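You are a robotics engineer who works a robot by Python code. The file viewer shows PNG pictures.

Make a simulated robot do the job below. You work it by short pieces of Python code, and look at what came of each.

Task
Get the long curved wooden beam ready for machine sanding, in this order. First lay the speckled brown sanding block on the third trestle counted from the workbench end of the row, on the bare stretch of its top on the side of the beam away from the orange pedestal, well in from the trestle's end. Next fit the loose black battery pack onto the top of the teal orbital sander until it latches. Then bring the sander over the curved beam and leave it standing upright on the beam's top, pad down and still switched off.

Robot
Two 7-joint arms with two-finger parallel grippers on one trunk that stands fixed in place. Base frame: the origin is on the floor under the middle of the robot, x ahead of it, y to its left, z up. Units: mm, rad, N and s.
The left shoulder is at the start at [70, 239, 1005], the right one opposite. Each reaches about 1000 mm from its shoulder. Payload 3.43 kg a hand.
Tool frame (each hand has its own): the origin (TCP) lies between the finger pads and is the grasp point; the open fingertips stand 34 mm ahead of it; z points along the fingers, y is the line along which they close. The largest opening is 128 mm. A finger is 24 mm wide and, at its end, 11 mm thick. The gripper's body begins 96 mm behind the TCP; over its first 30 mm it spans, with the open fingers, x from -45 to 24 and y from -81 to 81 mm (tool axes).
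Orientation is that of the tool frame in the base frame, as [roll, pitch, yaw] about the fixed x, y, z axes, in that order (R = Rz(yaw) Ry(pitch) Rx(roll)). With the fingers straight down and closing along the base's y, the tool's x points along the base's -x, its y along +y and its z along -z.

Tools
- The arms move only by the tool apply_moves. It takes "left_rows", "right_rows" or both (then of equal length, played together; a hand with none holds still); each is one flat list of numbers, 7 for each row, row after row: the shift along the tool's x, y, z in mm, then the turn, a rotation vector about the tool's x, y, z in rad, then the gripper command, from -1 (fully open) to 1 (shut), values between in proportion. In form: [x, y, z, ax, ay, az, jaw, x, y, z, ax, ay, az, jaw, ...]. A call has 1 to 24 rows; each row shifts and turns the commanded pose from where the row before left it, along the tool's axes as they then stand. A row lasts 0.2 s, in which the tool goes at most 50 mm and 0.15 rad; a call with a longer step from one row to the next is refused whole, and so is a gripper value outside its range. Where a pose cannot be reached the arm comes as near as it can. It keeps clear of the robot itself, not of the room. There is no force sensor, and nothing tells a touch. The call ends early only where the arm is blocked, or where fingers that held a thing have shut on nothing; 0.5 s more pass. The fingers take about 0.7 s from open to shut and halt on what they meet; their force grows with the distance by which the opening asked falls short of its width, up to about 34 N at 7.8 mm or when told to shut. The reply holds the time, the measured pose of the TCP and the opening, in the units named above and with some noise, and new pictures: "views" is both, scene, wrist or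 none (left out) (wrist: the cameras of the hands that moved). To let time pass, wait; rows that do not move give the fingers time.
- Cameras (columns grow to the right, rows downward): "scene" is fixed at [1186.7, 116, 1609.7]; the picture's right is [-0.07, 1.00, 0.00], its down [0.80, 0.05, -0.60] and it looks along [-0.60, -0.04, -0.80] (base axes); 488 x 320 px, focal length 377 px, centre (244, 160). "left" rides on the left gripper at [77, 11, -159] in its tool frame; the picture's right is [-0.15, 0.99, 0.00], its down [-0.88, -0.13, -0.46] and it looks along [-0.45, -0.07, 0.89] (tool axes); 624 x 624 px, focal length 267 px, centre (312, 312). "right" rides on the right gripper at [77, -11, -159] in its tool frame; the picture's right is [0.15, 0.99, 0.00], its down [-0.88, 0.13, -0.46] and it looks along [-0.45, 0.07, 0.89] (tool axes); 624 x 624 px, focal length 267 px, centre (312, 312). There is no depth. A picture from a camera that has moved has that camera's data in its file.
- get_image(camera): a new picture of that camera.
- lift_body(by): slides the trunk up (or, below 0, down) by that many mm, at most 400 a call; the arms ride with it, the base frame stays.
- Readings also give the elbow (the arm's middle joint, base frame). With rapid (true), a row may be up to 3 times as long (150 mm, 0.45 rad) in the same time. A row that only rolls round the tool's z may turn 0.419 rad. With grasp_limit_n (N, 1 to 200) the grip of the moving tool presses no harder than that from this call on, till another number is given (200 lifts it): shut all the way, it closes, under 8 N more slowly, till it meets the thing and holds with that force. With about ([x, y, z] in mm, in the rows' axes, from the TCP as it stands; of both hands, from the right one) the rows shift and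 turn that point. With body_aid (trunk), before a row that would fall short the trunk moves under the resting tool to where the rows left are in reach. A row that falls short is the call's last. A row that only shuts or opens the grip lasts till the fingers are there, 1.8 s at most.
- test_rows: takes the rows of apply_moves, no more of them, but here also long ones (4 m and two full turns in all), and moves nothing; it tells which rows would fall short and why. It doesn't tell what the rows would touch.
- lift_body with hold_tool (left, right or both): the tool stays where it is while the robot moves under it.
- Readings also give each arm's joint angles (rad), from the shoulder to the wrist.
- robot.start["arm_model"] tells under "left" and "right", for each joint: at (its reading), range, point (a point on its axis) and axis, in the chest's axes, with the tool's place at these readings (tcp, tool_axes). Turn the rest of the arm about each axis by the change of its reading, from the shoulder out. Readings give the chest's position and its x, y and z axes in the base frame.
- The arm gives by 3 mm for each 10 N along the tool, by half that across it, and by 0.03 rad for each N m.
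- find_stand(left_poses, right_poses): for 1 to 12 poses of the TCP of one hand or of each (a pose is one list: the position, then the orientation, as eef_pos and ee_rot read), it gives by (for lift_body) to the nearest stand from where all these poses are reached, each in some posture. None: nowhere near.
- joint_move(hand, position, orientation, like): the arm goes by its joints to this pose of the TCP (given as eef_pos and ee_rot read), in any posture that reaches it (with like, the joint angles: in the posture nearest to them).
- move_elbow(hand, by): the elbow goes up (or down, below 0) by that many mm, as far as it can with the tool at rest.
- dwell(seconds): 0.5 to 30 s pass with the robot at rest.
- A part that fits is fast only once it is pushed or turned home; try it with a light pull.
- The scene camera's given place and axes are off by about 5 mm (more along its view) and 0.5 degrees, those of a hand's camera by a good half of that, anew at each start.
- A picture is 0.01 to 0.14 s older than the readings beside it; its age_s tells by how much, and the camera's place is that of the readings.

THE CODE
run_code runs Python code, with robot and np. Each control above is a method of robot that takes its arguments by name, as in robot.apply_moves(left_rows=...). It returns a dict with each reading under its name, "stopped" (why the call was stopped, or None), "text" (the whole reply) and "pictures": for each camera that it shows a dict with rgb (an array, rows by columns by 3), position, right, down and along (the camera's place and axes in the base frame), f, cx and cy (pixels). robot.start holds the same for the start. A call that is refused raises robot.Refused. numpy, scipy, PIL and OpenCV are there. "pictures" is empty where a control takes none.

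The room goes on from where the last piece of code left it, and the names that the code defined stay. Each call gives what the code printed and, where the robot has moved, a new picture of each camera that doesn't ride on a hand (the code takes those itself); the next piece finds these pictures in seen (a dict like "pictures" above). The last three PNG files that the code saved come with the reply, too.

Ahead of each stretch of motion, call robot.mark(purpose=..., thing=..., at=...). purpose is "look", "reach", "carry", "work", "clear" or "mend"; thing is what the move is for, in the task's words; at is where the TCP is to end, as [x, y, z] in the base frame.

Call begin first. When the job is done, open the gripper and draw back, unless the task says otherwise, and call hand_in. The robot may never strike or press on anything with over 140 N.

Request:
begin()

```text
The code runs in /workdir/runs/start0.
t: 0.0
left_eef_pos: [584.4, 205.6, 1112.9]
left_ee_rot: [3.141, 0.0, -3.141]
left_gripper_width: 127.9
left_joint angles: [2.087, 0.574, -1.433, 1.463, -1.152, 2.011, -2.126]
left_elbow: [399.0, 443.6, 1194.9]
right_eef_pos: [651.6, -310.6, 1096.7]
right_ee_rot: [-3.141, -0.002, -3.142]
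right_gripper_width: 128.0
right_joint angles: [2.079, 0.632, -1.545, 1.208, -1.285, 2.011, -2.496]
right_elbow: [389.6, -466.0, 1184.4]
trunk travel left (down, up): [-485.0, 455.0]
chest position: [4.0, -1.0, 1003.5]
chest axes: [[1.0, 0.0, -0.0044], [0.0, 1.0, 0.0003], [0.0044, -0.0003, 1.0]]
at 0 s; pictures: scene
```

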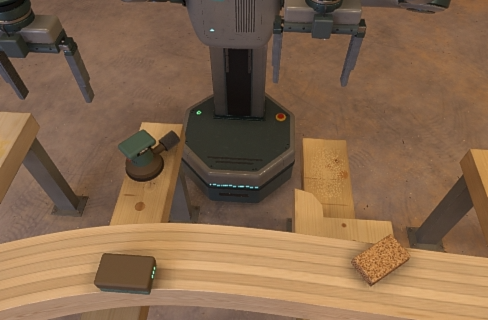

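```python
from PIL import Image
import json
print({k:v for k,v in robot.start.items() if k!='pictures'})
P={}
for c in ['scene','left','right']:
    r=robot.get_image(camera=c)
    p=r['pictures'][c]; P[c]=p
    print(c,{k:v for k,v in p.items() if k!='rgb'})
    im=Image.fromarray(p['rgb'])
    s=3 if c=='scene' else 2
    im.resize((im.width*s,im.height*s),Image.LANCZOS).save(f'{c}0.png')
```

```text
{'stopped': None, 'text': 't: 0.0\nleft_eef_pos: [584.4, 205.6, 1112.9]\nleft_ee_rot: [3.141, 0.0, -3.141]\nleft_gripper_width: 127.9\nleft_joint angles: [2.087, 0.574, -1.433, 1.463, -1.152, 2.011, -2.126]\nleft_elbow: [399.0, 443.6, 1194.9]\nright_eef_pos: [651.6, -310.6, 1096.7]\nright_ee_rot: [-3.141, -0.002, -3.142]\nright_gripper_width: 128.0\nright_joint angles: [2.079, 0.632, -1.545, 1.208, -1.285, 2.011, -2.496]\nright_elbow: [389.6, -466.0, 1184.4]\ntrunk travel left (down, up): [-485.0, 455.0]\nchest position: [4.0, -1.0, 1003.5]\nchest axes: [[1.0, 0.0, -0.0044], [0.0, 1.0, 0.0003], [0.0044, -0.0003, 1.0]]', 't': 0.0, 'left_eef_pos': [584.4, 205.6, 1112.9], 'left_ee_rot': [3.141, 0.0, -3.141], 'left_gripper_width': 127.9, 'left_joint angles': [2.087, 0.574, -1.433, 1.463, -1.152, 2.011, -2.126], 'left_elbow': [399.0, 443.6, 1194.9], 'right_eef_pos': [651.6, -310.6, 1096.7], 'right_ee_rot': [-3.141, -0.002, -3.142], 'right_gripper_width': 128.0, 'right_joint angles': [2.079, 0.632, -1.545, 1.208, -1.285, 2.011, -2.496], 'right_elbow': [389.6, -466.0, 1184.4], 'trunk travel left (down, up)': [-485.0, 455.0], 'chest position': [4.0, -1.0, 1003.5], 'chest axes': [[1.0, 0.0, -0.0044], [0.0, 1.0, 0.0003], [0.0044, -0.0003, 1.0]], 'arm_model': {'left': {'at': [2.08672, 0.57334, -1.43274, 1.46276, -1.15209, 2.01027, -2.12633], 'range': [[-1.15192, 2.96706], [-0.40143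, 2.56563], [-2.56563, 2.56563], [0.03491, 2.51327], [-2.86234, 2.86234], [-2.00713, 2.00713], [-3.00197, 3.00197]], 'point': [[65.6, 163.5, 0.6], [65.6, 239.7, 0.6], [159.3, 309.4, 54.3], [390.8, 445.0, 192.1], [464.1, 382.7, 250.5], [572.6, 206.8, 348.9], [573.1, 206.8, 293.9]], 'axis': [[0.0, -1.0, 0.0003], [-0.4972, 0.0002, 0.8676], [-0.7289, -0.5426, -0.4175], [0.5572, -0.1158, -0.8222], [-0.474, 0.7687, -0.4295], [0.8495, 0.5276, 0.0068], [-0.0082, 0.0002, 1.0]], 'slides': [False, False, False, False, False, False, False], 'tcp': [574.5, 206.7, 112.9], 'tool_axes': [[-1.0, -0.0002, -0.0082], [-0.0002, 1.0, -0.0002], [0.0082, -0.0002, -1.0]]}, 'right': {'at': [2.07851, 0.63198, -1.54531, 1.20812, -1.28509, 2.01132, -2.49617], 'range': [[-1.15192, 2.96706], [-0.40143, 2.56563], [-2.56563, 2.56563], [0.03491, 2.51327], [-2.86234, 2.86234], [-2.00713, 2.00713], [-3.00197, 3.00197]], 'point': [[65.6, -163.0, 0.7], [65.6, -239.2, 0.7], [156.0, -315.1, 51.5], [383.3, -465.9, 180.3], [476.4, -434.6, 235.3], [641.0, -309.9, 334.0], [641.4, -310.0, 279.0]], 'axis': [[0.0, -1.0, 0.0003], [0.49, -0.0002, -0.8717], [0.7033, -0.5906, 0.3955], [-0.5029, -0.0203, 0.8641], [0.7192, 0.5446, 0.4314], [-0.6017, 0.7987, -0.0053], [0.0076, -0.0009, -1.0]], 'slides': [False, False, False, False, False, False, False], 'tcp': [642.8, -310.1, 98.0], 'tool_axes': [[-1.0, -0.0002, -0.0076], [-0.0002, 1.0, -0.0009], [0.0076, -0.0009, -1.0]]}}}
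scene {'position': array([1186.7,  116. , 1609.7]), 'right': array([-0.0678,  0.9977,  0.    ]), 'down': array([ 0.7973,  0.0542, -0.6012]), 'along': array([-0.5998, -0.0408, -0.7991]), 'f': 376.7, 'cx': 244.0, 'cy': 160.0, 'age_s': 0.015}
left {'position': array([ 506.9,  216.5, 1270.8]), 'right': array([ 1.462e-01,  9.893e-01, -8.000e-04]), 'down': array([ 0.881 , -0.1299,  0.4548]), 'along': array([ 0.4499, -0.0672, -0.8905]), 'f': 267.1, 'cx': 312.0, 'cy': 312.0, 'age_s': 0.017}
right {'position': array([ 576.1, -321.1, 1255.2]), 'right': array([-0.1473,  0.9891, -0.0014]), 'down': array([0.8812, 0.1319, 0.454 ]), 'along': array([ 0.4492,  0.0656, -0.891 ]), 'f': 267.1, 'cx': 312.0, 'cy': 312.0, 'age_s': 0.041}
at 0 s; pictures: scene0.png, left0.png, right0.png
```

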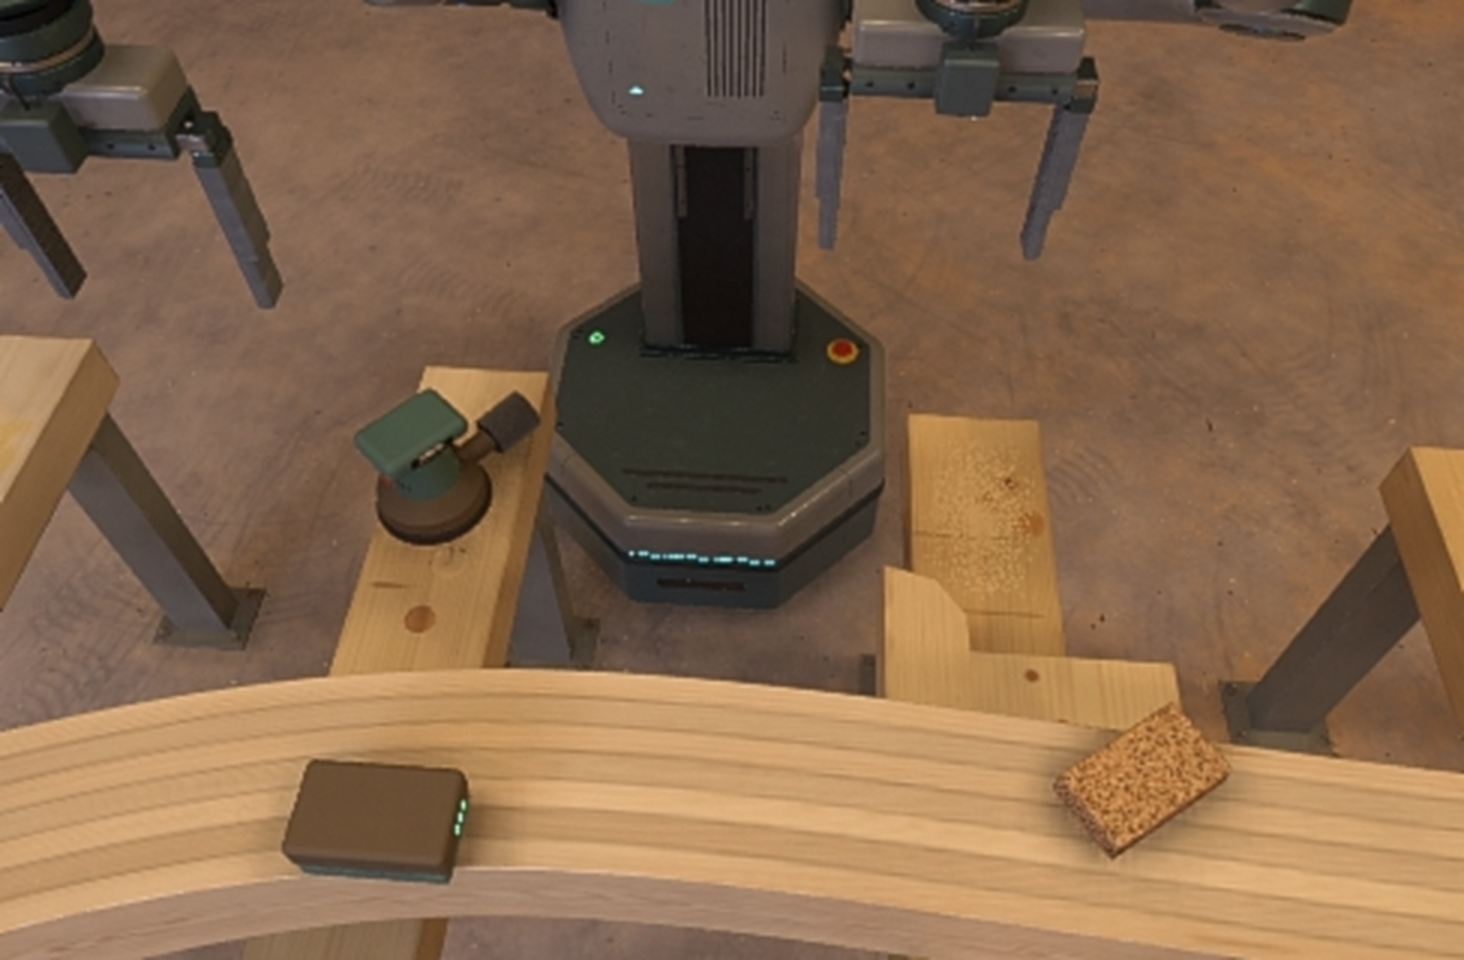

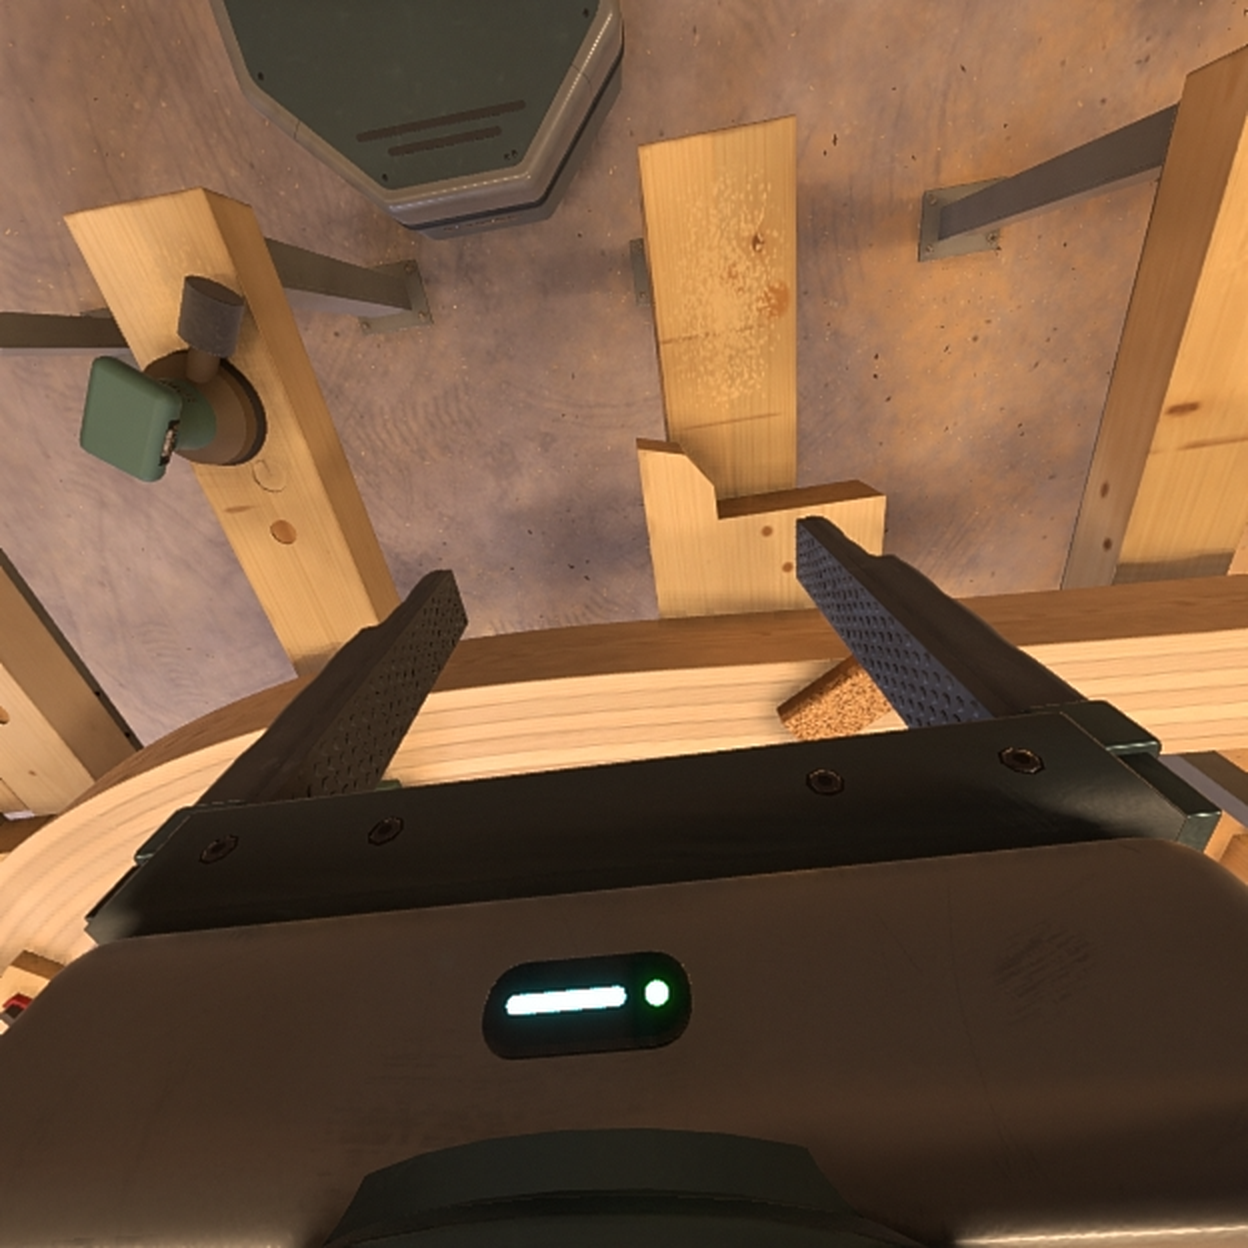

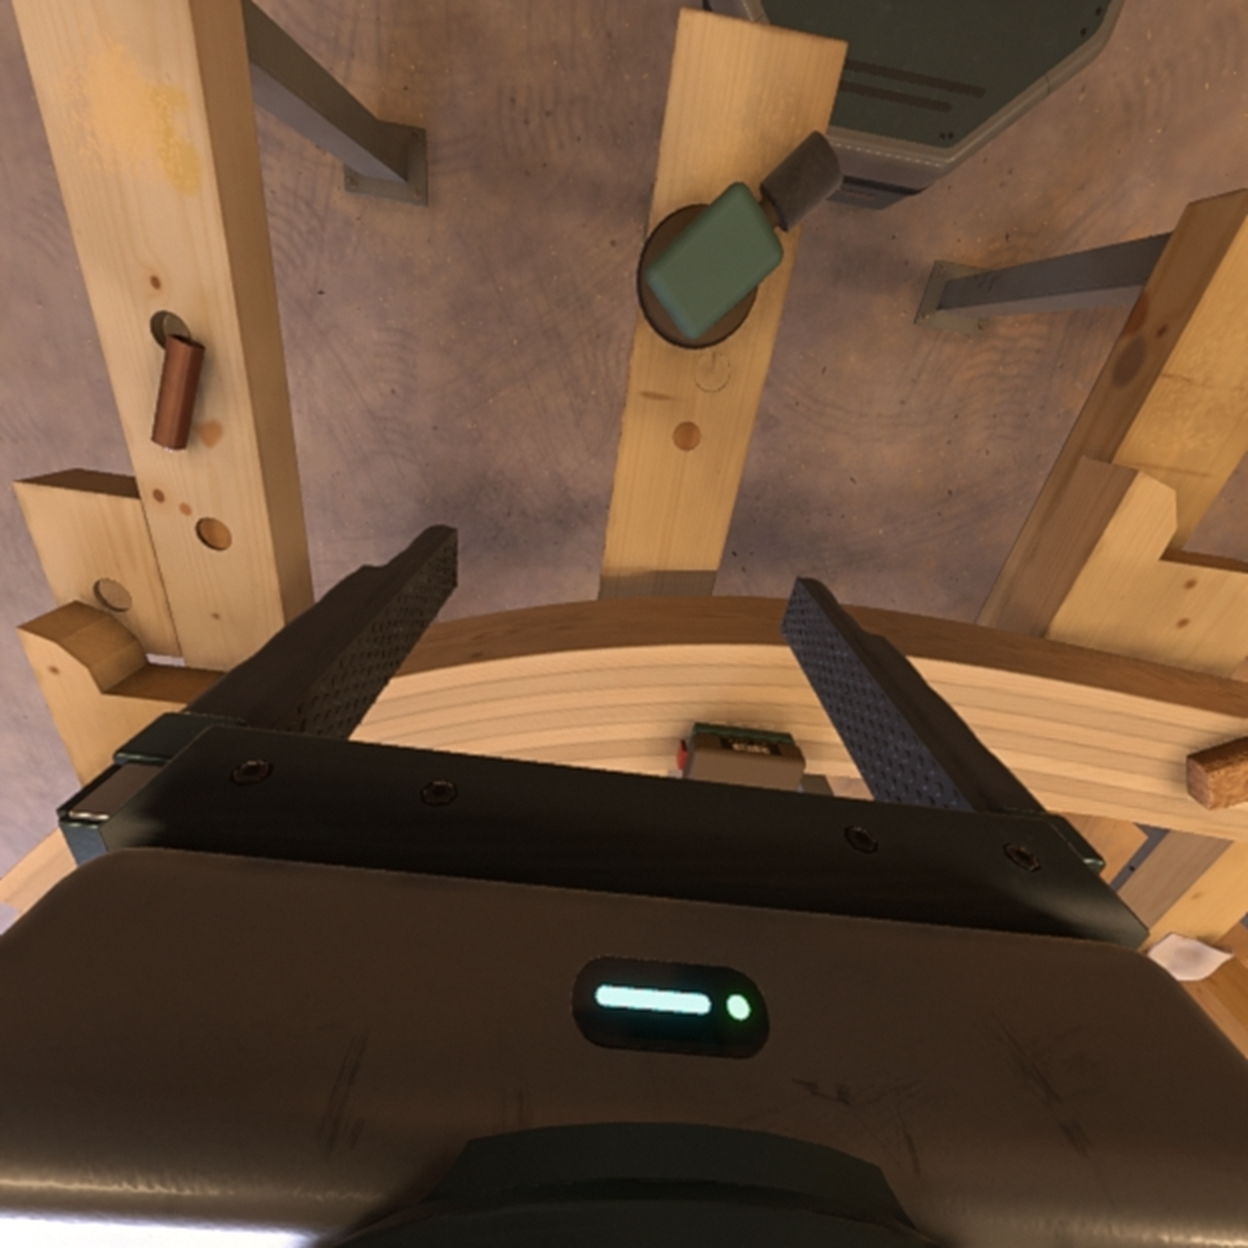

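```python
from scipy.spatial.transform import Rotation as Rot
def ray(p,u,v):
    d=np.array(p['along'])+(u-p['cx'])/p['f']*np.array(p['right'])+(v-p['cy'])/p['f']*np.array(p['down'])
    return np.array(p['position'],float),d/np.linalg.norm(d)
def atz(p,u,v,z):
    o,d=ray(p,u,v); return o+d*(z-o[2])/d[2]
def proj(p,X):
    d=np.array(X,float)-p['position']; a=d@p['along']
    return np.stack([p['cx']+p['f']*(d@p['right'])/a,p['cy']+p['f']*(d@p['down'])/a],-1)
def tri(*obs):
    A=np.zeros((3,3));b=np.zeros(3);rs=[]
    for p,u,v in obs:
        o,d=ray(p,u,v);M=np.eye(3)-np.outer(d,d);A+=M;b+=M@o;rs.append((o,M))
    X=np.linalg.solve(A,b)
    return X.round(1),[round(float(np.linalg.norm(M@(X-o))),1) for o,M in rs]
def crop(p,u0,v0,u1,v1,s,name):
    Image.fromarray(p['rgb']).crop((u0,v0,u1,v1)).resize((int((u1-u0)*s),int((v1-v0)*s)),Image.BICUBIC).save(name)
np.set_printoptions(suppress=True,precision=3)
S,L,R=P['scene'],P['left'],P['right']
s=lambda u,v:(S,u/3,v/3); l=lambda u,v:(L,u/2,v/2); r_=lambda u,v:(R,u/2,v/2)
print('Tb corner1',tri(s(426,366),l(65,216),r_(681,9)))
print('Tb corner2',tri(s(548,373),l(202,187),r_(847,43)))
print('Tb knot',tri(s(419,619),l(283,531),r_(686,436)))
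print('Tc c1',tri(s(909,415),l(639,146)))
print('Tc c2',tri(s(1037,421),l(795,115)))
print('Td c1',tri(s(1411,448),l(1187,74)))
print('Tc cradle',tri(s(886,567),l(638,447),r_(1140,470)))
print('Tc cradle2',tri(s(970,652),l(718,518),r_(1162,558)))
print('Tc cradle3',tri(s(1174,664),l(886,495)))
print('sander top',tri(s(432,390),l(98,357),r_(741,181)),tri(s(355,438),l(80,442),r_(645,273)),tri(s(392,470),l(150,478),r_(692,338)),tri(s(468,423),l(172,398),r_(784,256)))
print('block',tri(s(1056,782),l(781,716)))
crop(S,100,115,200,195,12,'a.png');crop(S,80,240,180,310,12,'b.png');crop(S,335,220,425,300,12,'c.png')
```

```text
Tb corner1 (array([ 311.1, -308.2,  625.1]), [6.3, 1.0, 7.0])
Tb corner2 (array([ 309.7, -164.1,  623.2]), [5.9, 1.1, 6.6])
Tb knot (array([ 644.6, -237.1,  623. ]), [4.2, 2.2, 6.0])
Tc c1 (array([340.9, 257.7, 624.8]), [3.0, 3.0])
Tc c2 (array([338.9, 402.8, 622.3]), [3.3, 3.3])
Td c1 (array([349.6, 800.6, 599.8]), [28.7, 28.7])
Tc cradle (array([599.3, 219.2, 696.6]), [5.2, 3.6, 6.4])
Tc cradle2 (array([685. , 295.1, 698.1]), [3.3, 2.5, 4.3])
Tc cradle3 (array([683.5, 476.4, 699.2]), [3.0, 3.0])
sander top (array([ 443.9, -246.7,  739.9]), [5.6, 1.0, 6.0]) (array([ 510.3, -309.1,  738.1]), [5.6, 3.0, 8.0]) (array([ 550.5, -261.2,  740.3]), [6.5, 2.5, 8.5]) (array([ 484.8, -200.7,  739.1]), [5.6, 0.8, 6.2])
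block (array([856.8, 326.3, 830. ]), [0.6, 0.6])
at 0 s; pictures: a.png, b.png, c.png
```

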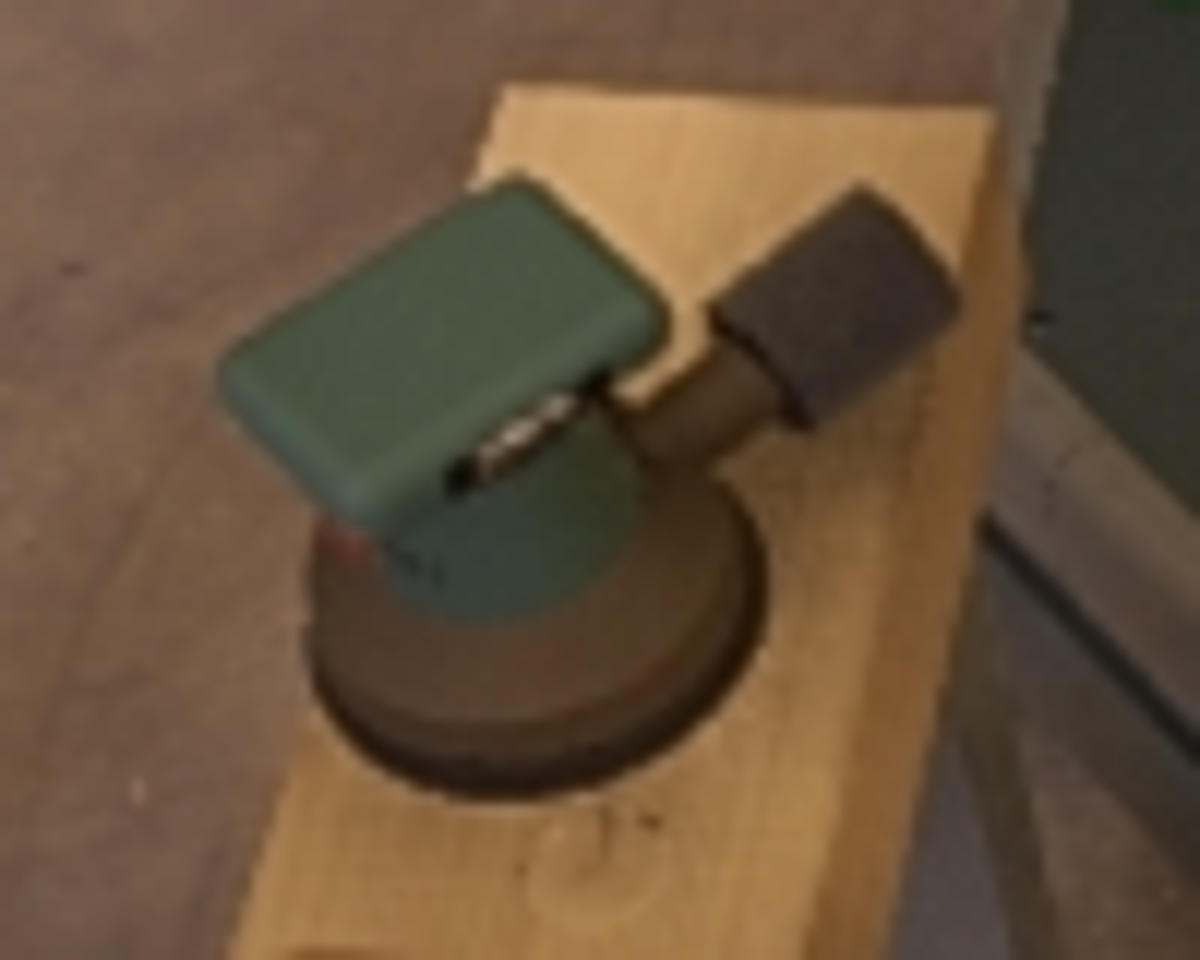

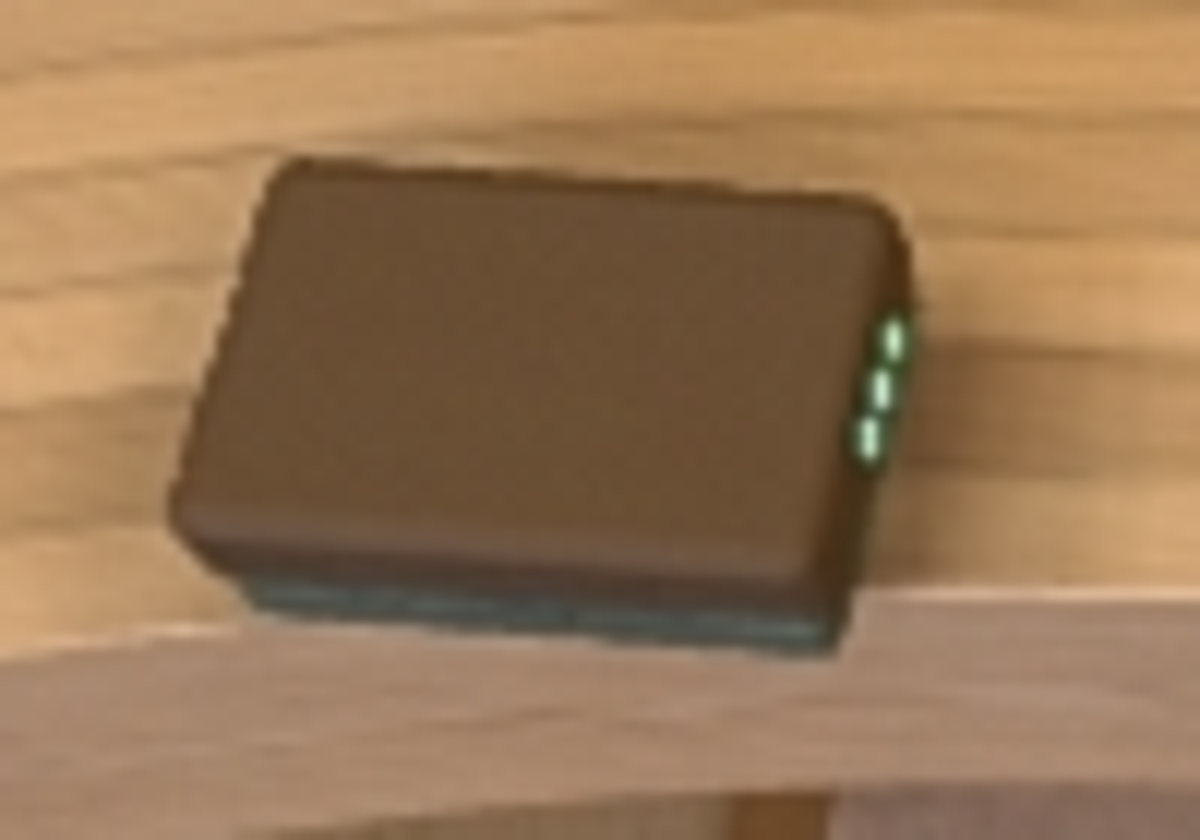

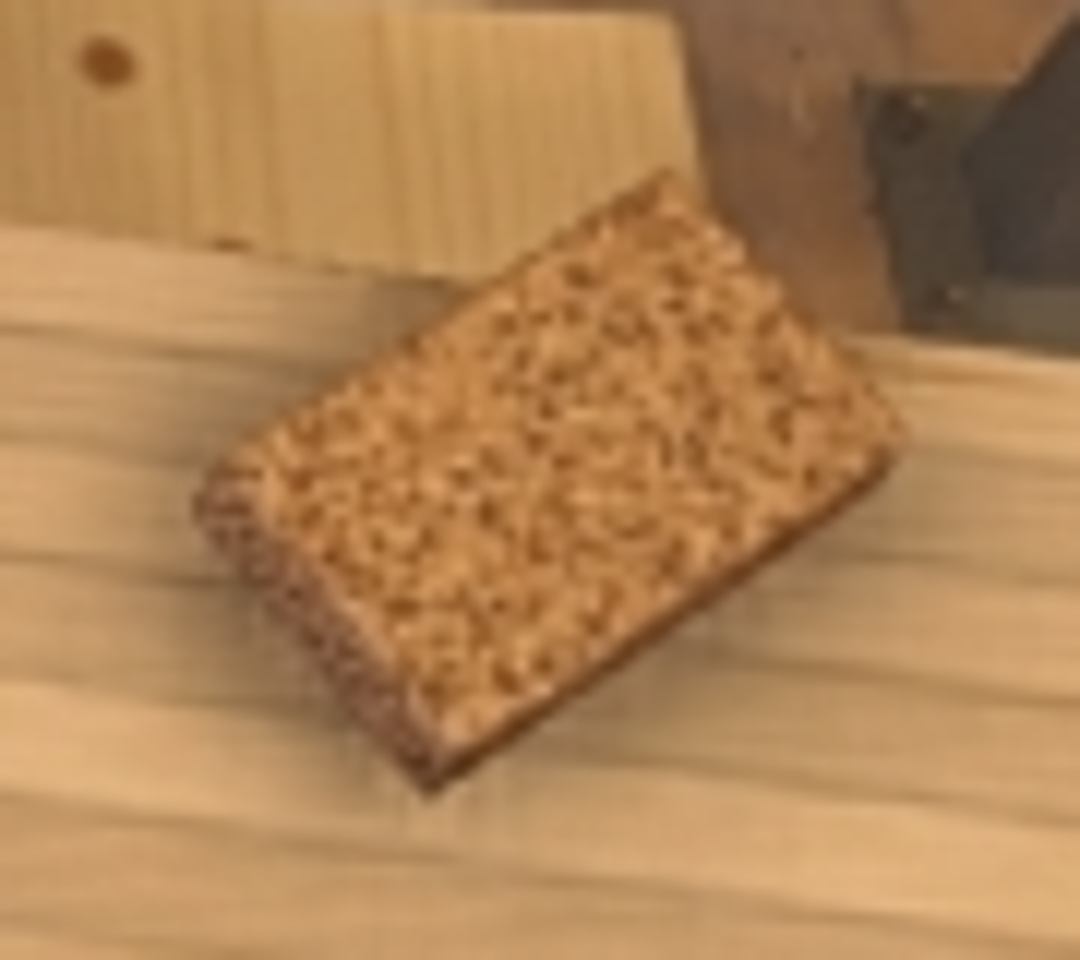

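```python
import cv2
def ortho(p,z,x0,x1,y0,y1,res,name=None,grid=100):
    xs=np.arange(x0,x1,res);ys=np.arange(y0,y1,res)
    X,Y=np.meshgrid(xs,ys,indexing='ij');Pn=np.stack([X,Y,np.full_like(X,z,dtype=float)],-1)
    uv=proj(p,Pn).astype(np.float32)-0.5
    a=(Pn-p['position'])@p['along']; uv[a<1]=-10
    im=cv2.remap(p['rgb'],uv[...,0],uv[...,1],cv2.INTER_CUBIC)
    if grid:
        ov=im.copy()
        for x in range(int(np.ceil(x0/grid))*grid,int(x1),grid):
            r=int(round((x-x0)/res));cv2.line(ov,(0,r),(im.shape[1],r),(0,255,255),1);cv2.putText(im,str(x),(2,r-2),0,0.45,(255,255,255),1);cv2.putText(ov,str(x),(2,r-2),0,0.45,(255,255,255),1)
        for y in range(int(np.ceil(y0/grid))*grid,int(y1),grid):
            c=int(round((y-y0)/res));cv2.line(ov,(c,0),(c,im.shape[0]),(0,255,255),1);cv2.putText(im,str(y),(c+2,12),0,0.45,(255,255,255),1);cv2.putText(ov,str(y),(c+2,12),0,0.45,(255,255,255),1)
        im=cv2.addWeighted(im,0.7,ov,0.3,0)
    if name: Image.fromarray(im).save(name)
    return im
ortho(R,623,0,2400,-2000,1600,3,'a.png',200);ortho(L,623,0,2400,-1800,1800,3,'b.png',200)
ortho(S,825,700,1000,-400,600,0.7,'c.png',50)
```

```text
at 0 s; pictures: a.png, b.png, c.png
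```

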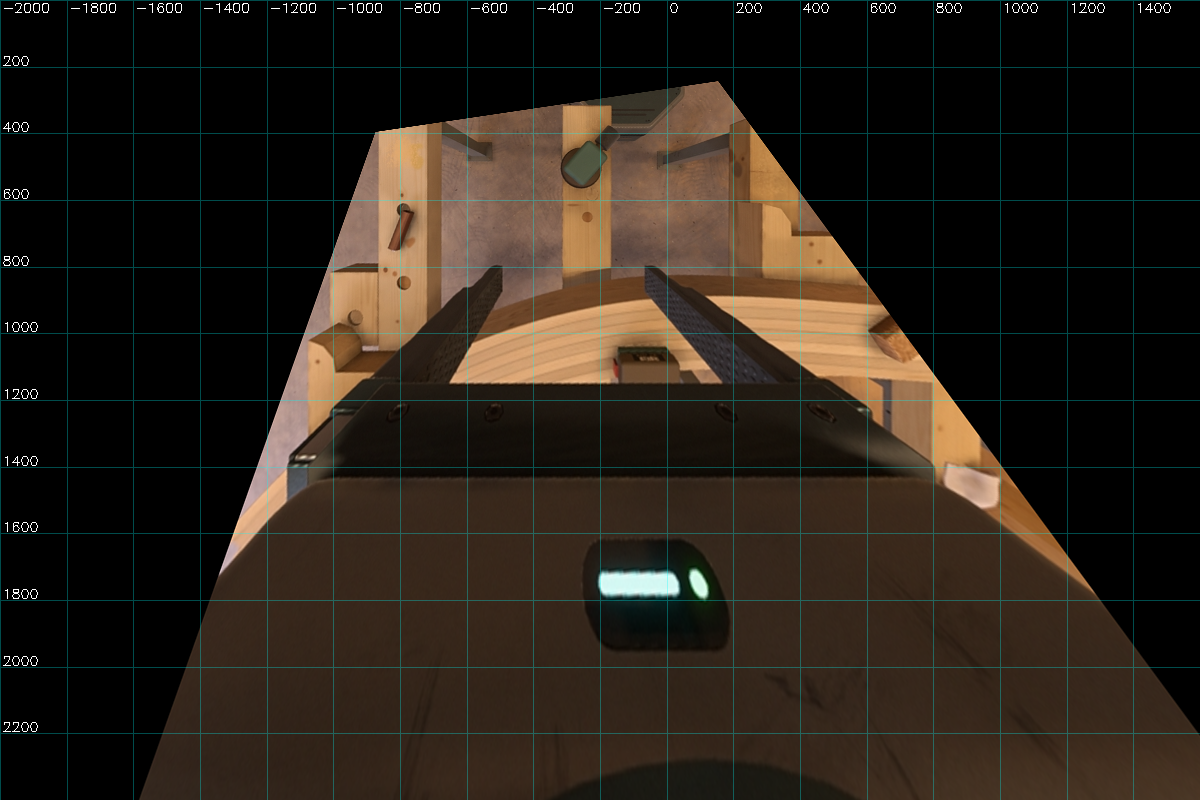

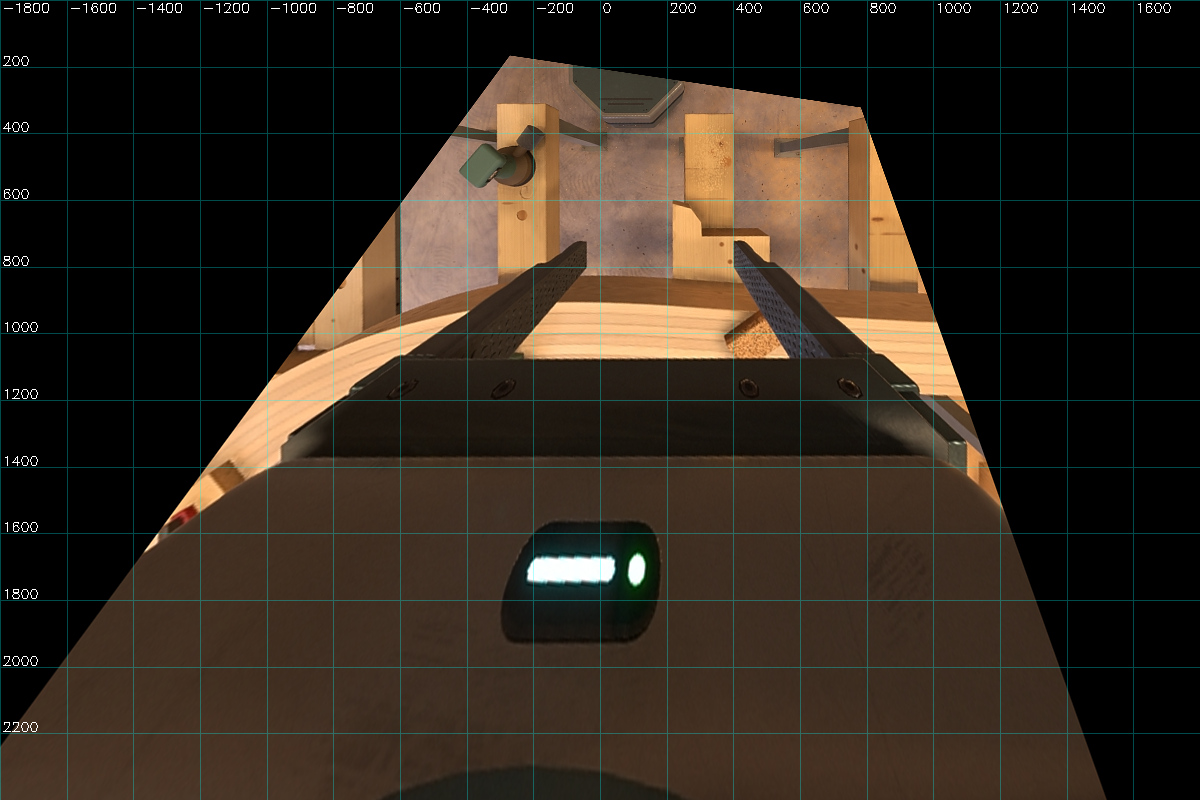

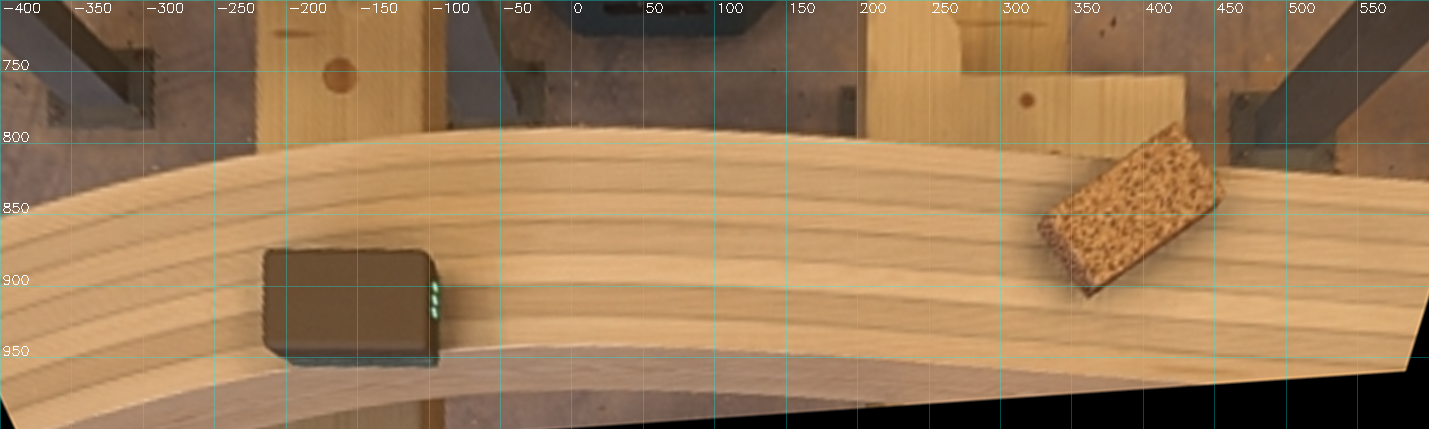

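```python
from scipy.optimize import least_squares
AM=robot.start['arm_model']
def fk(h,q,chest=None,full=False):
    m=AM[h];Rm=np.eye(3);t=np.zeros(3);pts=[]
    for i in range(7):
        a=np.array(m['axis'][i]);a/=np.linalg.norm(a);p=np.array(m['point'][i])
        pts.append(Rm@p+t)
        Ri=Rot.from_rotvec(a*(q[i]-m['at'][i])).as_matrix()
        t=Rm@(p-Ri@p)+t;Rm=Rm@Ri
    C=np.array(robot.start['chest axes']).T;c=np.array(chest if chest is not None else robot.start['chest position'])
    pos=C@(Rm@np.array(m['tcp'])+t)+c;Rt=C@Rm@np.array(m['tool_axes']).T
    return (pos,Rt,[C@p+c for p in pts]) if full else (pos,Rt)
for q4 in [0.035,0.1,0.2,0.3,0.5,0.7]:
    q=list(AM['left']['at']);q[3]=q4;_,_,pts=fk('left',q,full=True);print(q4,np.linalg.norm(pts[5]-pts[1]))
R0=np.diag([-1.,1,-1])
def ori(yaw,tilt=0,side=0):
    # yaw deg about z; tilt: fingers point toward the yaw direction ; side: about heading axis
    return Rot.from_euler('z',yaw,degrees=True).as_matrix()@Rot.from_euler('x',side,degrees=True).as_matrix()@Rot.from_euler('y',-tilt,degrees=True).as_matrix()@R0
def rpy(Rm): return [float(x) for x in Rot.from_matrix(Rm).as_euler('xyz')]
def pose(p,Rm): return [float(x) for x in p]+rpy(Rm)
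for tilt in [0,10,20,30,40]:
    print('block',tilt,robot.find_stand(left_poses=[pose([850,388,850],ori(-52,tilt))])['text'])
    print('bat y',tilt,robot.find_stand(right_poses=[pose([920,-150,860],ori(0,tilt))])['text'])
    print('bat x',tilt,robot.find_stand(right_poses=[pose([920,-150,860],ori(90,tilt))])['text'])
crop(R,325,345,425,410,12,'a.png');crop(L,30,125,150,250,9,'b.png');crop(R,305,55,435,185,8,'c.png')
```

```text
0.035 766.032201317864
0.1 767.324799267557
0.2 767.7532098394943
0.3 766.2898582739759
0.5 757.7080368799459
0.7 741.6688533885302
block 0 by: None
bat y 0 by: None
bat x 0 by: None
block 10 by: None
bat y 10 by: None
bat x 10 by: None
block 20 by: None
bat y 20 by: None
bat x 20 by: None
block 30 by: None
bat y 30 by: None
bat x 30 by: None
block 40 by: None
bat y 40 by: 0.0
bat x 40 by: None
at 0 s; pictures: scene, a.png, b.png, c.png
```

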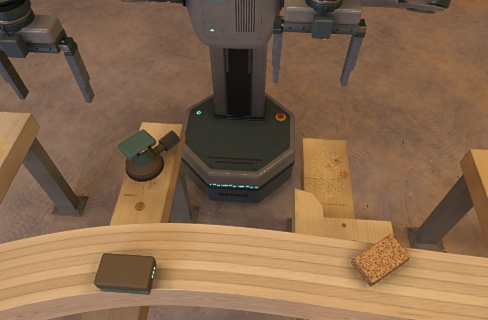

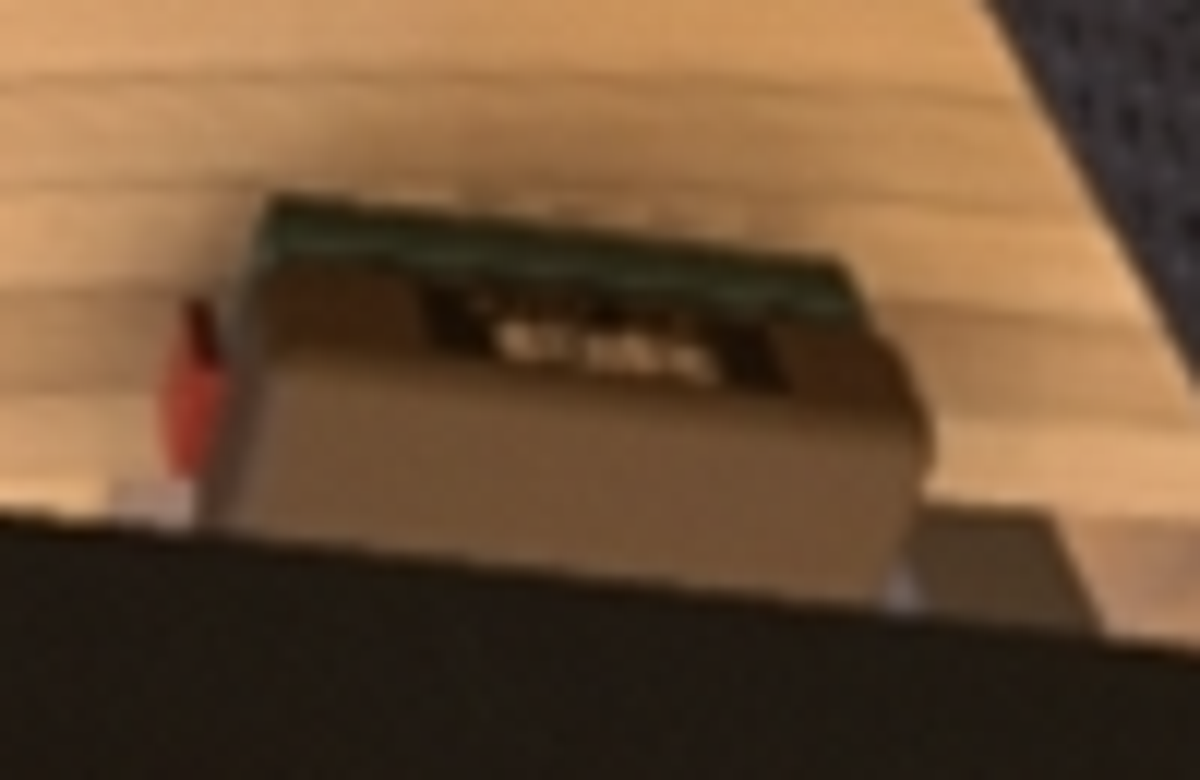

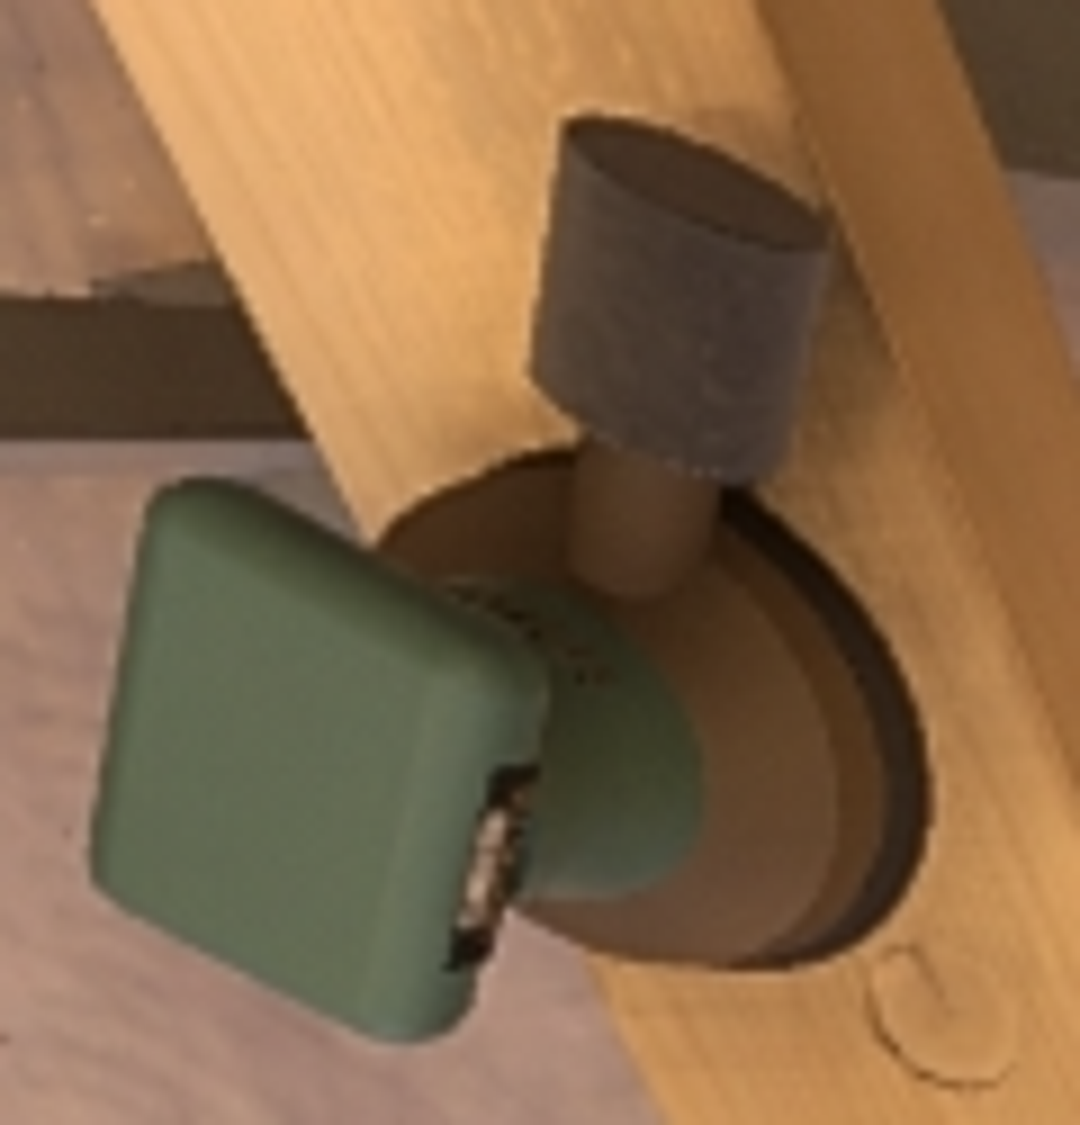

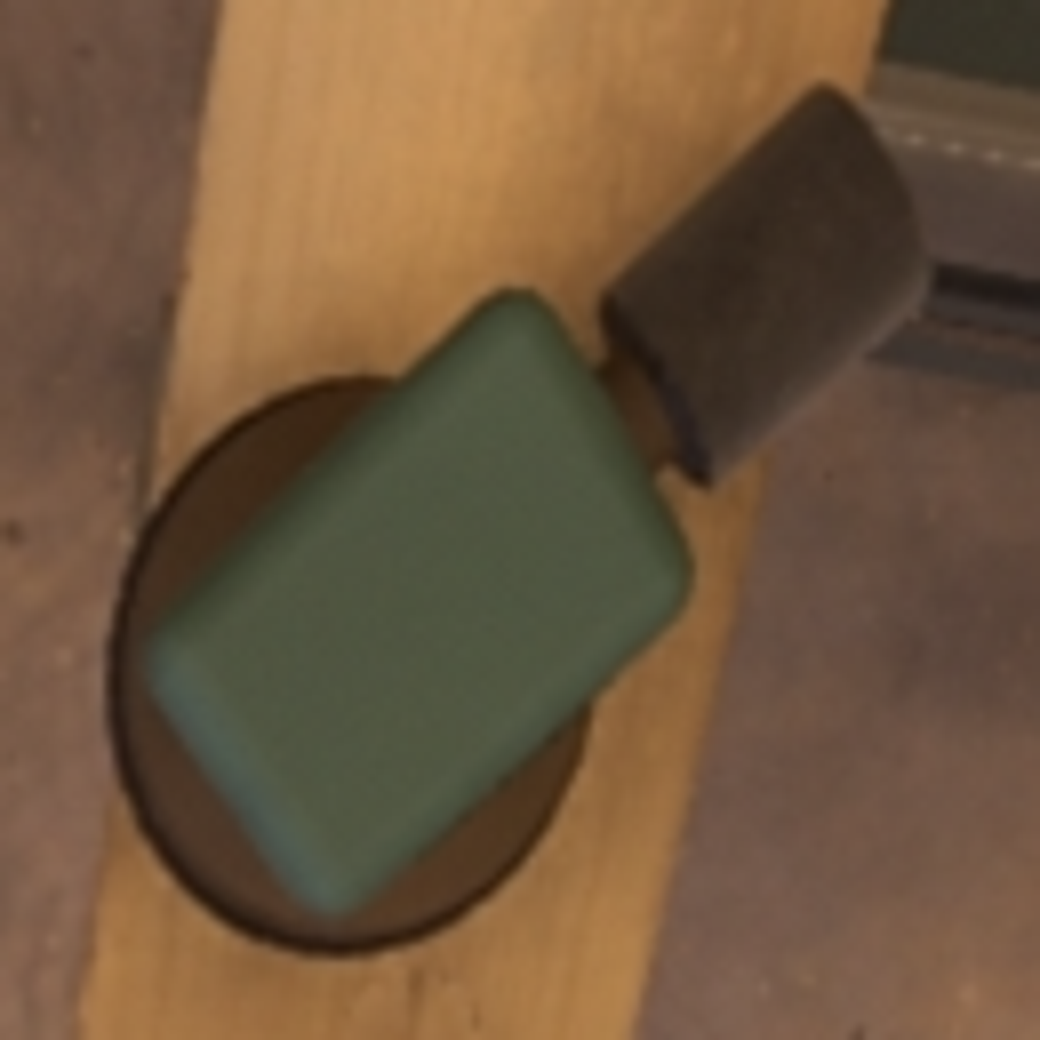

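```python
ST=dict(robot.start)
def cur(h): return np.array(ST[h+'_eef_pos'],float),Rot.from_euler('xyz',ST[h+'_ee_rot']).as_matrix()
def row(p0,Ra,p1,Rb,jaw): return [float(x) for x in np.r_[Ra.T@(np.array(p1)-p0),Rot.from_matrix(Ra.T@Rb).as_rotvec(),jaw]]
def test(h,wps):
    p,Rm=cur(h);rows=[]
    for q,Rq in wps:
        rows+=row(p,Rm,q,Rq,-1);p,Rm=np.array(q,float),Rq
    return robot.test_rows(**{h+'_rows':rows})['text']
for tilt in [20,30,40,50,60]:
    print('block',tilt,test('left',[([850,388,850],ori(-52,tilt))]))
for tilt in [20,25,30,35,40]:
    print('bat',tilt,test('right',[([920,-150,860],ori(0,tilt))]))
for y in [-30,-40,-52]:
  for t in [30,40,50,60,70]:
    print(y,t,robot.find_stand(left_poses=[pose([850,388,850],ori(y,t))])['text'],robot.find_stand(left_poses=[pose([832,408,855],ori(y,t))])['text'])
```

```text
block 20 left hand would fall short: row 1 (row 1: joint 7 at its end (1 is at the shoulder); short by 194.0 mm and 0.454 rad; another posture of the arm reaches the last pose; with body_aid the robot looks for a place from which the rows are in reach)
block 30 left hand would fall short: row 1 (row 1: joint 7 at its end (1 is at the shoulder); short by 186.0 mm and 0.471 rad; another posture of the arm reaches the last pose; with body_aid the robot looks for a place from which the rows are in reach)
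block 40 left hand would fall short: row 1 (row 1: joint 7 at its end (1 is at the shoulder); short by 181.0 mm and 0.506 rad; another posture of the arm reaches the last pose; with body_aid the robot looks for a place from which the rows are in reach)
block 50 left hand would fall short: row 1 (row 1: joint 7 at its end (1 is at the shoulder); short by 179.0 mm and 0.541 rad; another posture of the arm reaches the last pose; with body_aid the robot looks for a place from which the rows are in reach)
block 60 left hand would fall short: row 1 (row 1: joint 7 at its end (1 is at the shoulder); short by 175.0 mm and 0.576 rad; another posture of the arm reaches the last pose; with body_aid the robot looks for a place from which the rows are in reach)
bat 20 right hand would fall short: row 1 (row 1: the arm is stretched; short by 21.0 mm and 0.017 rad; no clear posture reaches the last pose from here; it does with the tool turned by [0.349, -0.367, 0.122] rad about the base axes; with body_aid the robot looks for a place from which the rows are in reach)
bat 25 every row is in reach
bat 30 every row is in reach
bat 35 every row is in reach
bat 40 every row is in reach
-30 30 by: 0.0 by: 0.0
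-30 40 by: 0.0 by: 0.0
-30 50 by: 0.0 by: 0.0
-30 60 by: 0.0 by: 0.0
-30 70 by: 0.0 by: 0.0
-40 30 by: 0.0 by: 0.0
-40 40 by: 0.0 by: 0.0
-40 50 by: 0.0 by: 0.0
-40 60 by: 0.0 by: 0.0
-40 70 by: 0.0 by: 0.0
-52 30 by: None by: None
-52 40 by: None by: 0.0
-52 50 by: 0.0 by: 0.0
-52 60 by: 0.0 by: 0.0
-52 70 by: 0.0 by: 0.0
at 0 s; pictures: scene
```

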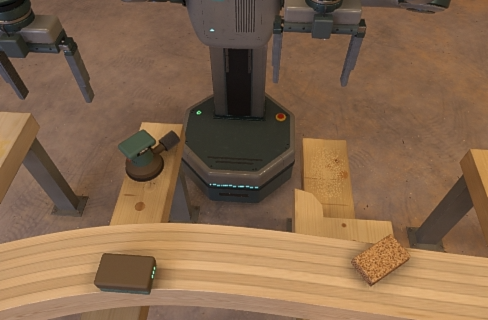

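```python
from scipy.spatial.transform import Slerp
def jawof(w): return float(np.clip(1-2*w/128,-1,1))
JAW={'left':-1.,'right':-1.}
def plan(h,wps,jaw=None,v=42,w=0.13,blend=0.35,start=None,n=None,ease=True):
    p0,Ra=start or cur(h)
    ps=np.array([p0]+[np.array(a,float) for a,b in wps]);Rs=Rot.from_matrix([Ra]+[b for a,b in wps])
    vs=v if hasattr(v,'__len__') else [v]*len(wps)
    d=[max(np.linalg.norm(ps[i+1]-ps[i])/vs[i],(Rs[i].inv()*Rs[i+1]).magnitude()/w,1e-3) for i in range(len(wps))]
    T=np.r_[0,np.cumsum(d)];sl=Slerp(T,Rs)
    lin=lambda t:(np.array([np.interp(t,T,ps[:,k]) for k in range(3)]),sl(np.clip(t,0,T[-1])))
    def mix(A,B,u): return A[0]*(1-u)+B[0]*u, A[1]*Rot.from_rotvec((A[1].inv()*B[1]).as_rotvec()*u)
    def at(t):
        for i in range(1,len(T)-1):
            b=blend*min(d[i-1],d[i])
            if abs(t-T[i])<b:
                u=(t-T[i]+b)/(2*b);A,B,C=lin(T[i]-b),lin(T[i]),lin(T[i]+b)
                return mix(mix(A,B,u),mix(B,C,u),u)
        return lin(t)
    N=n or int(np.ceil(T[-1]+(1.0 if ease else 0)))
    wt=np.ones(N)
    if ease and N>1: wt[0]=wt[-1]=0.5
    ts=np.cumsum(wt)/wt.sum()*T[-1]
    j0=JAW[h];j1=j0 if jaw is None else jaw
    rows=[];p,Rm=p0,Ra
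    for k,t in enumerate(ts):
        q,Rq=at(t);Rq=Rq.as_matrix()
        rows.append(row(p,Rm,q,Rq,j1));p,Rm=q,Rq
    return rows
def upd(r):
    for k,v in r.items():
        if k not in('pictures',): ST[k]=v
def show(h):
    p,Rm=cur(h);print(h,'t',ST['t'],'pos',p,'z',Rm[:,2],'y',Rm[:,1],'w',ST[h+'_gripper_width'],'q',ST[h+'_joint angles'],'elbow',ST[h+'_elbow'],'chest',ST['chest position'],'stopped',ST['stopped'])
def play(views='wrist',left=None,right=None,**kw):
    n=len(left or right)
    for i in range(0,n,24):
        a={}
        if left: a['left_rows']=sum(left[i:i+24],[])
        if right: a['right_rows']=sum(right[i:i+24],[])
        r=robot.apply_moves(**a,views=views if i+24>=n else 'none',**kw);upd(r)
        if r['stopped']: print(r['text']);break
    if left: JAW['left']=left[-1][6];show('left')
    if right: JAW['right']=right[-1][6];show('right')
    return r
def chk(h,rows): return robot.test_rows(**{h+'_rows':sum(rows[:24],[])})['text']
def save(p,name,s=2):
    im=Image.fromarray(p['rgb']);im.resize((im.width*s,im.height*s),Image.LANCZOS).save(name)
look=([680,300,1110],ori(60,35))
for t in [25,30,35,40,45]:
    print(t,test('left',[look,([800,440,950],ori(128,-t)),([850,388,850],ori(128,-t)),([830,388,920],ori(128,-t)),([520,330,850],ori(170,-t)),([490,330,660],ori(180,-t))]))
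for t in [30,35,40]:
    print(t,test('right',[([860,-150,960],ori(0,t)),([915,-150,860],ori(0,t)),([900,-150,920],ori(0,t)),([497,-255,880],ori(47,t)),([497,-255,785],ori(47,t))]))
```

```text
25 every row is in reach
30 every row is in reach
35 every row is in reach
40 every row is in reach
45 left hand would fall short: row 6 (row 6: joint 4 at its end (1 is at the shoulder); short by 193.0 mm and 0.175 rad; another posture of the arm reaches the last pose; with body_aid the robot looks for a place from which the rows are in reach)
30 every row is in reach
35 every row is in reach
40 every row is in reach
at 0 s; pictures: scene
```

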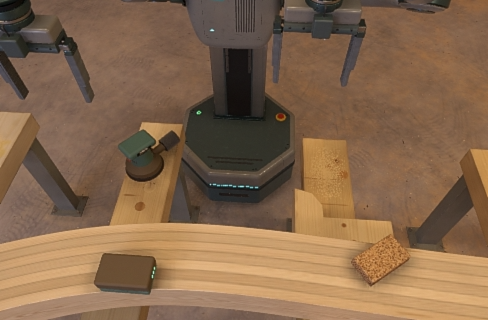

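```python
look=([700,340,1100],ori(55,38))
rows=plan('left',[look]);print(len(rows),chk('left',rows))
robot.mark(purpose='look',thing='workbench end of the trestle row and orange pedestal',at=look[0])
r=play(left=rows);L1=r['pictures']['left'];save(L1,'a.png')
```

```text
10 every row is in reach
left t 3.1 pos [ 699.3  340.7 1099. ] z [ 0.352  0.505 -0.788] y [-0.817  0.576  0.004] w 127.9 q [2.307, 0.565, -2.004, 1.487, -1.632, 1.737, -1.461] elbow [359.1, 444.7, 1247.7] chest [4.0, -0.9, 1004.0] stopped None
at 3 s; pictures: scene, a.png
```

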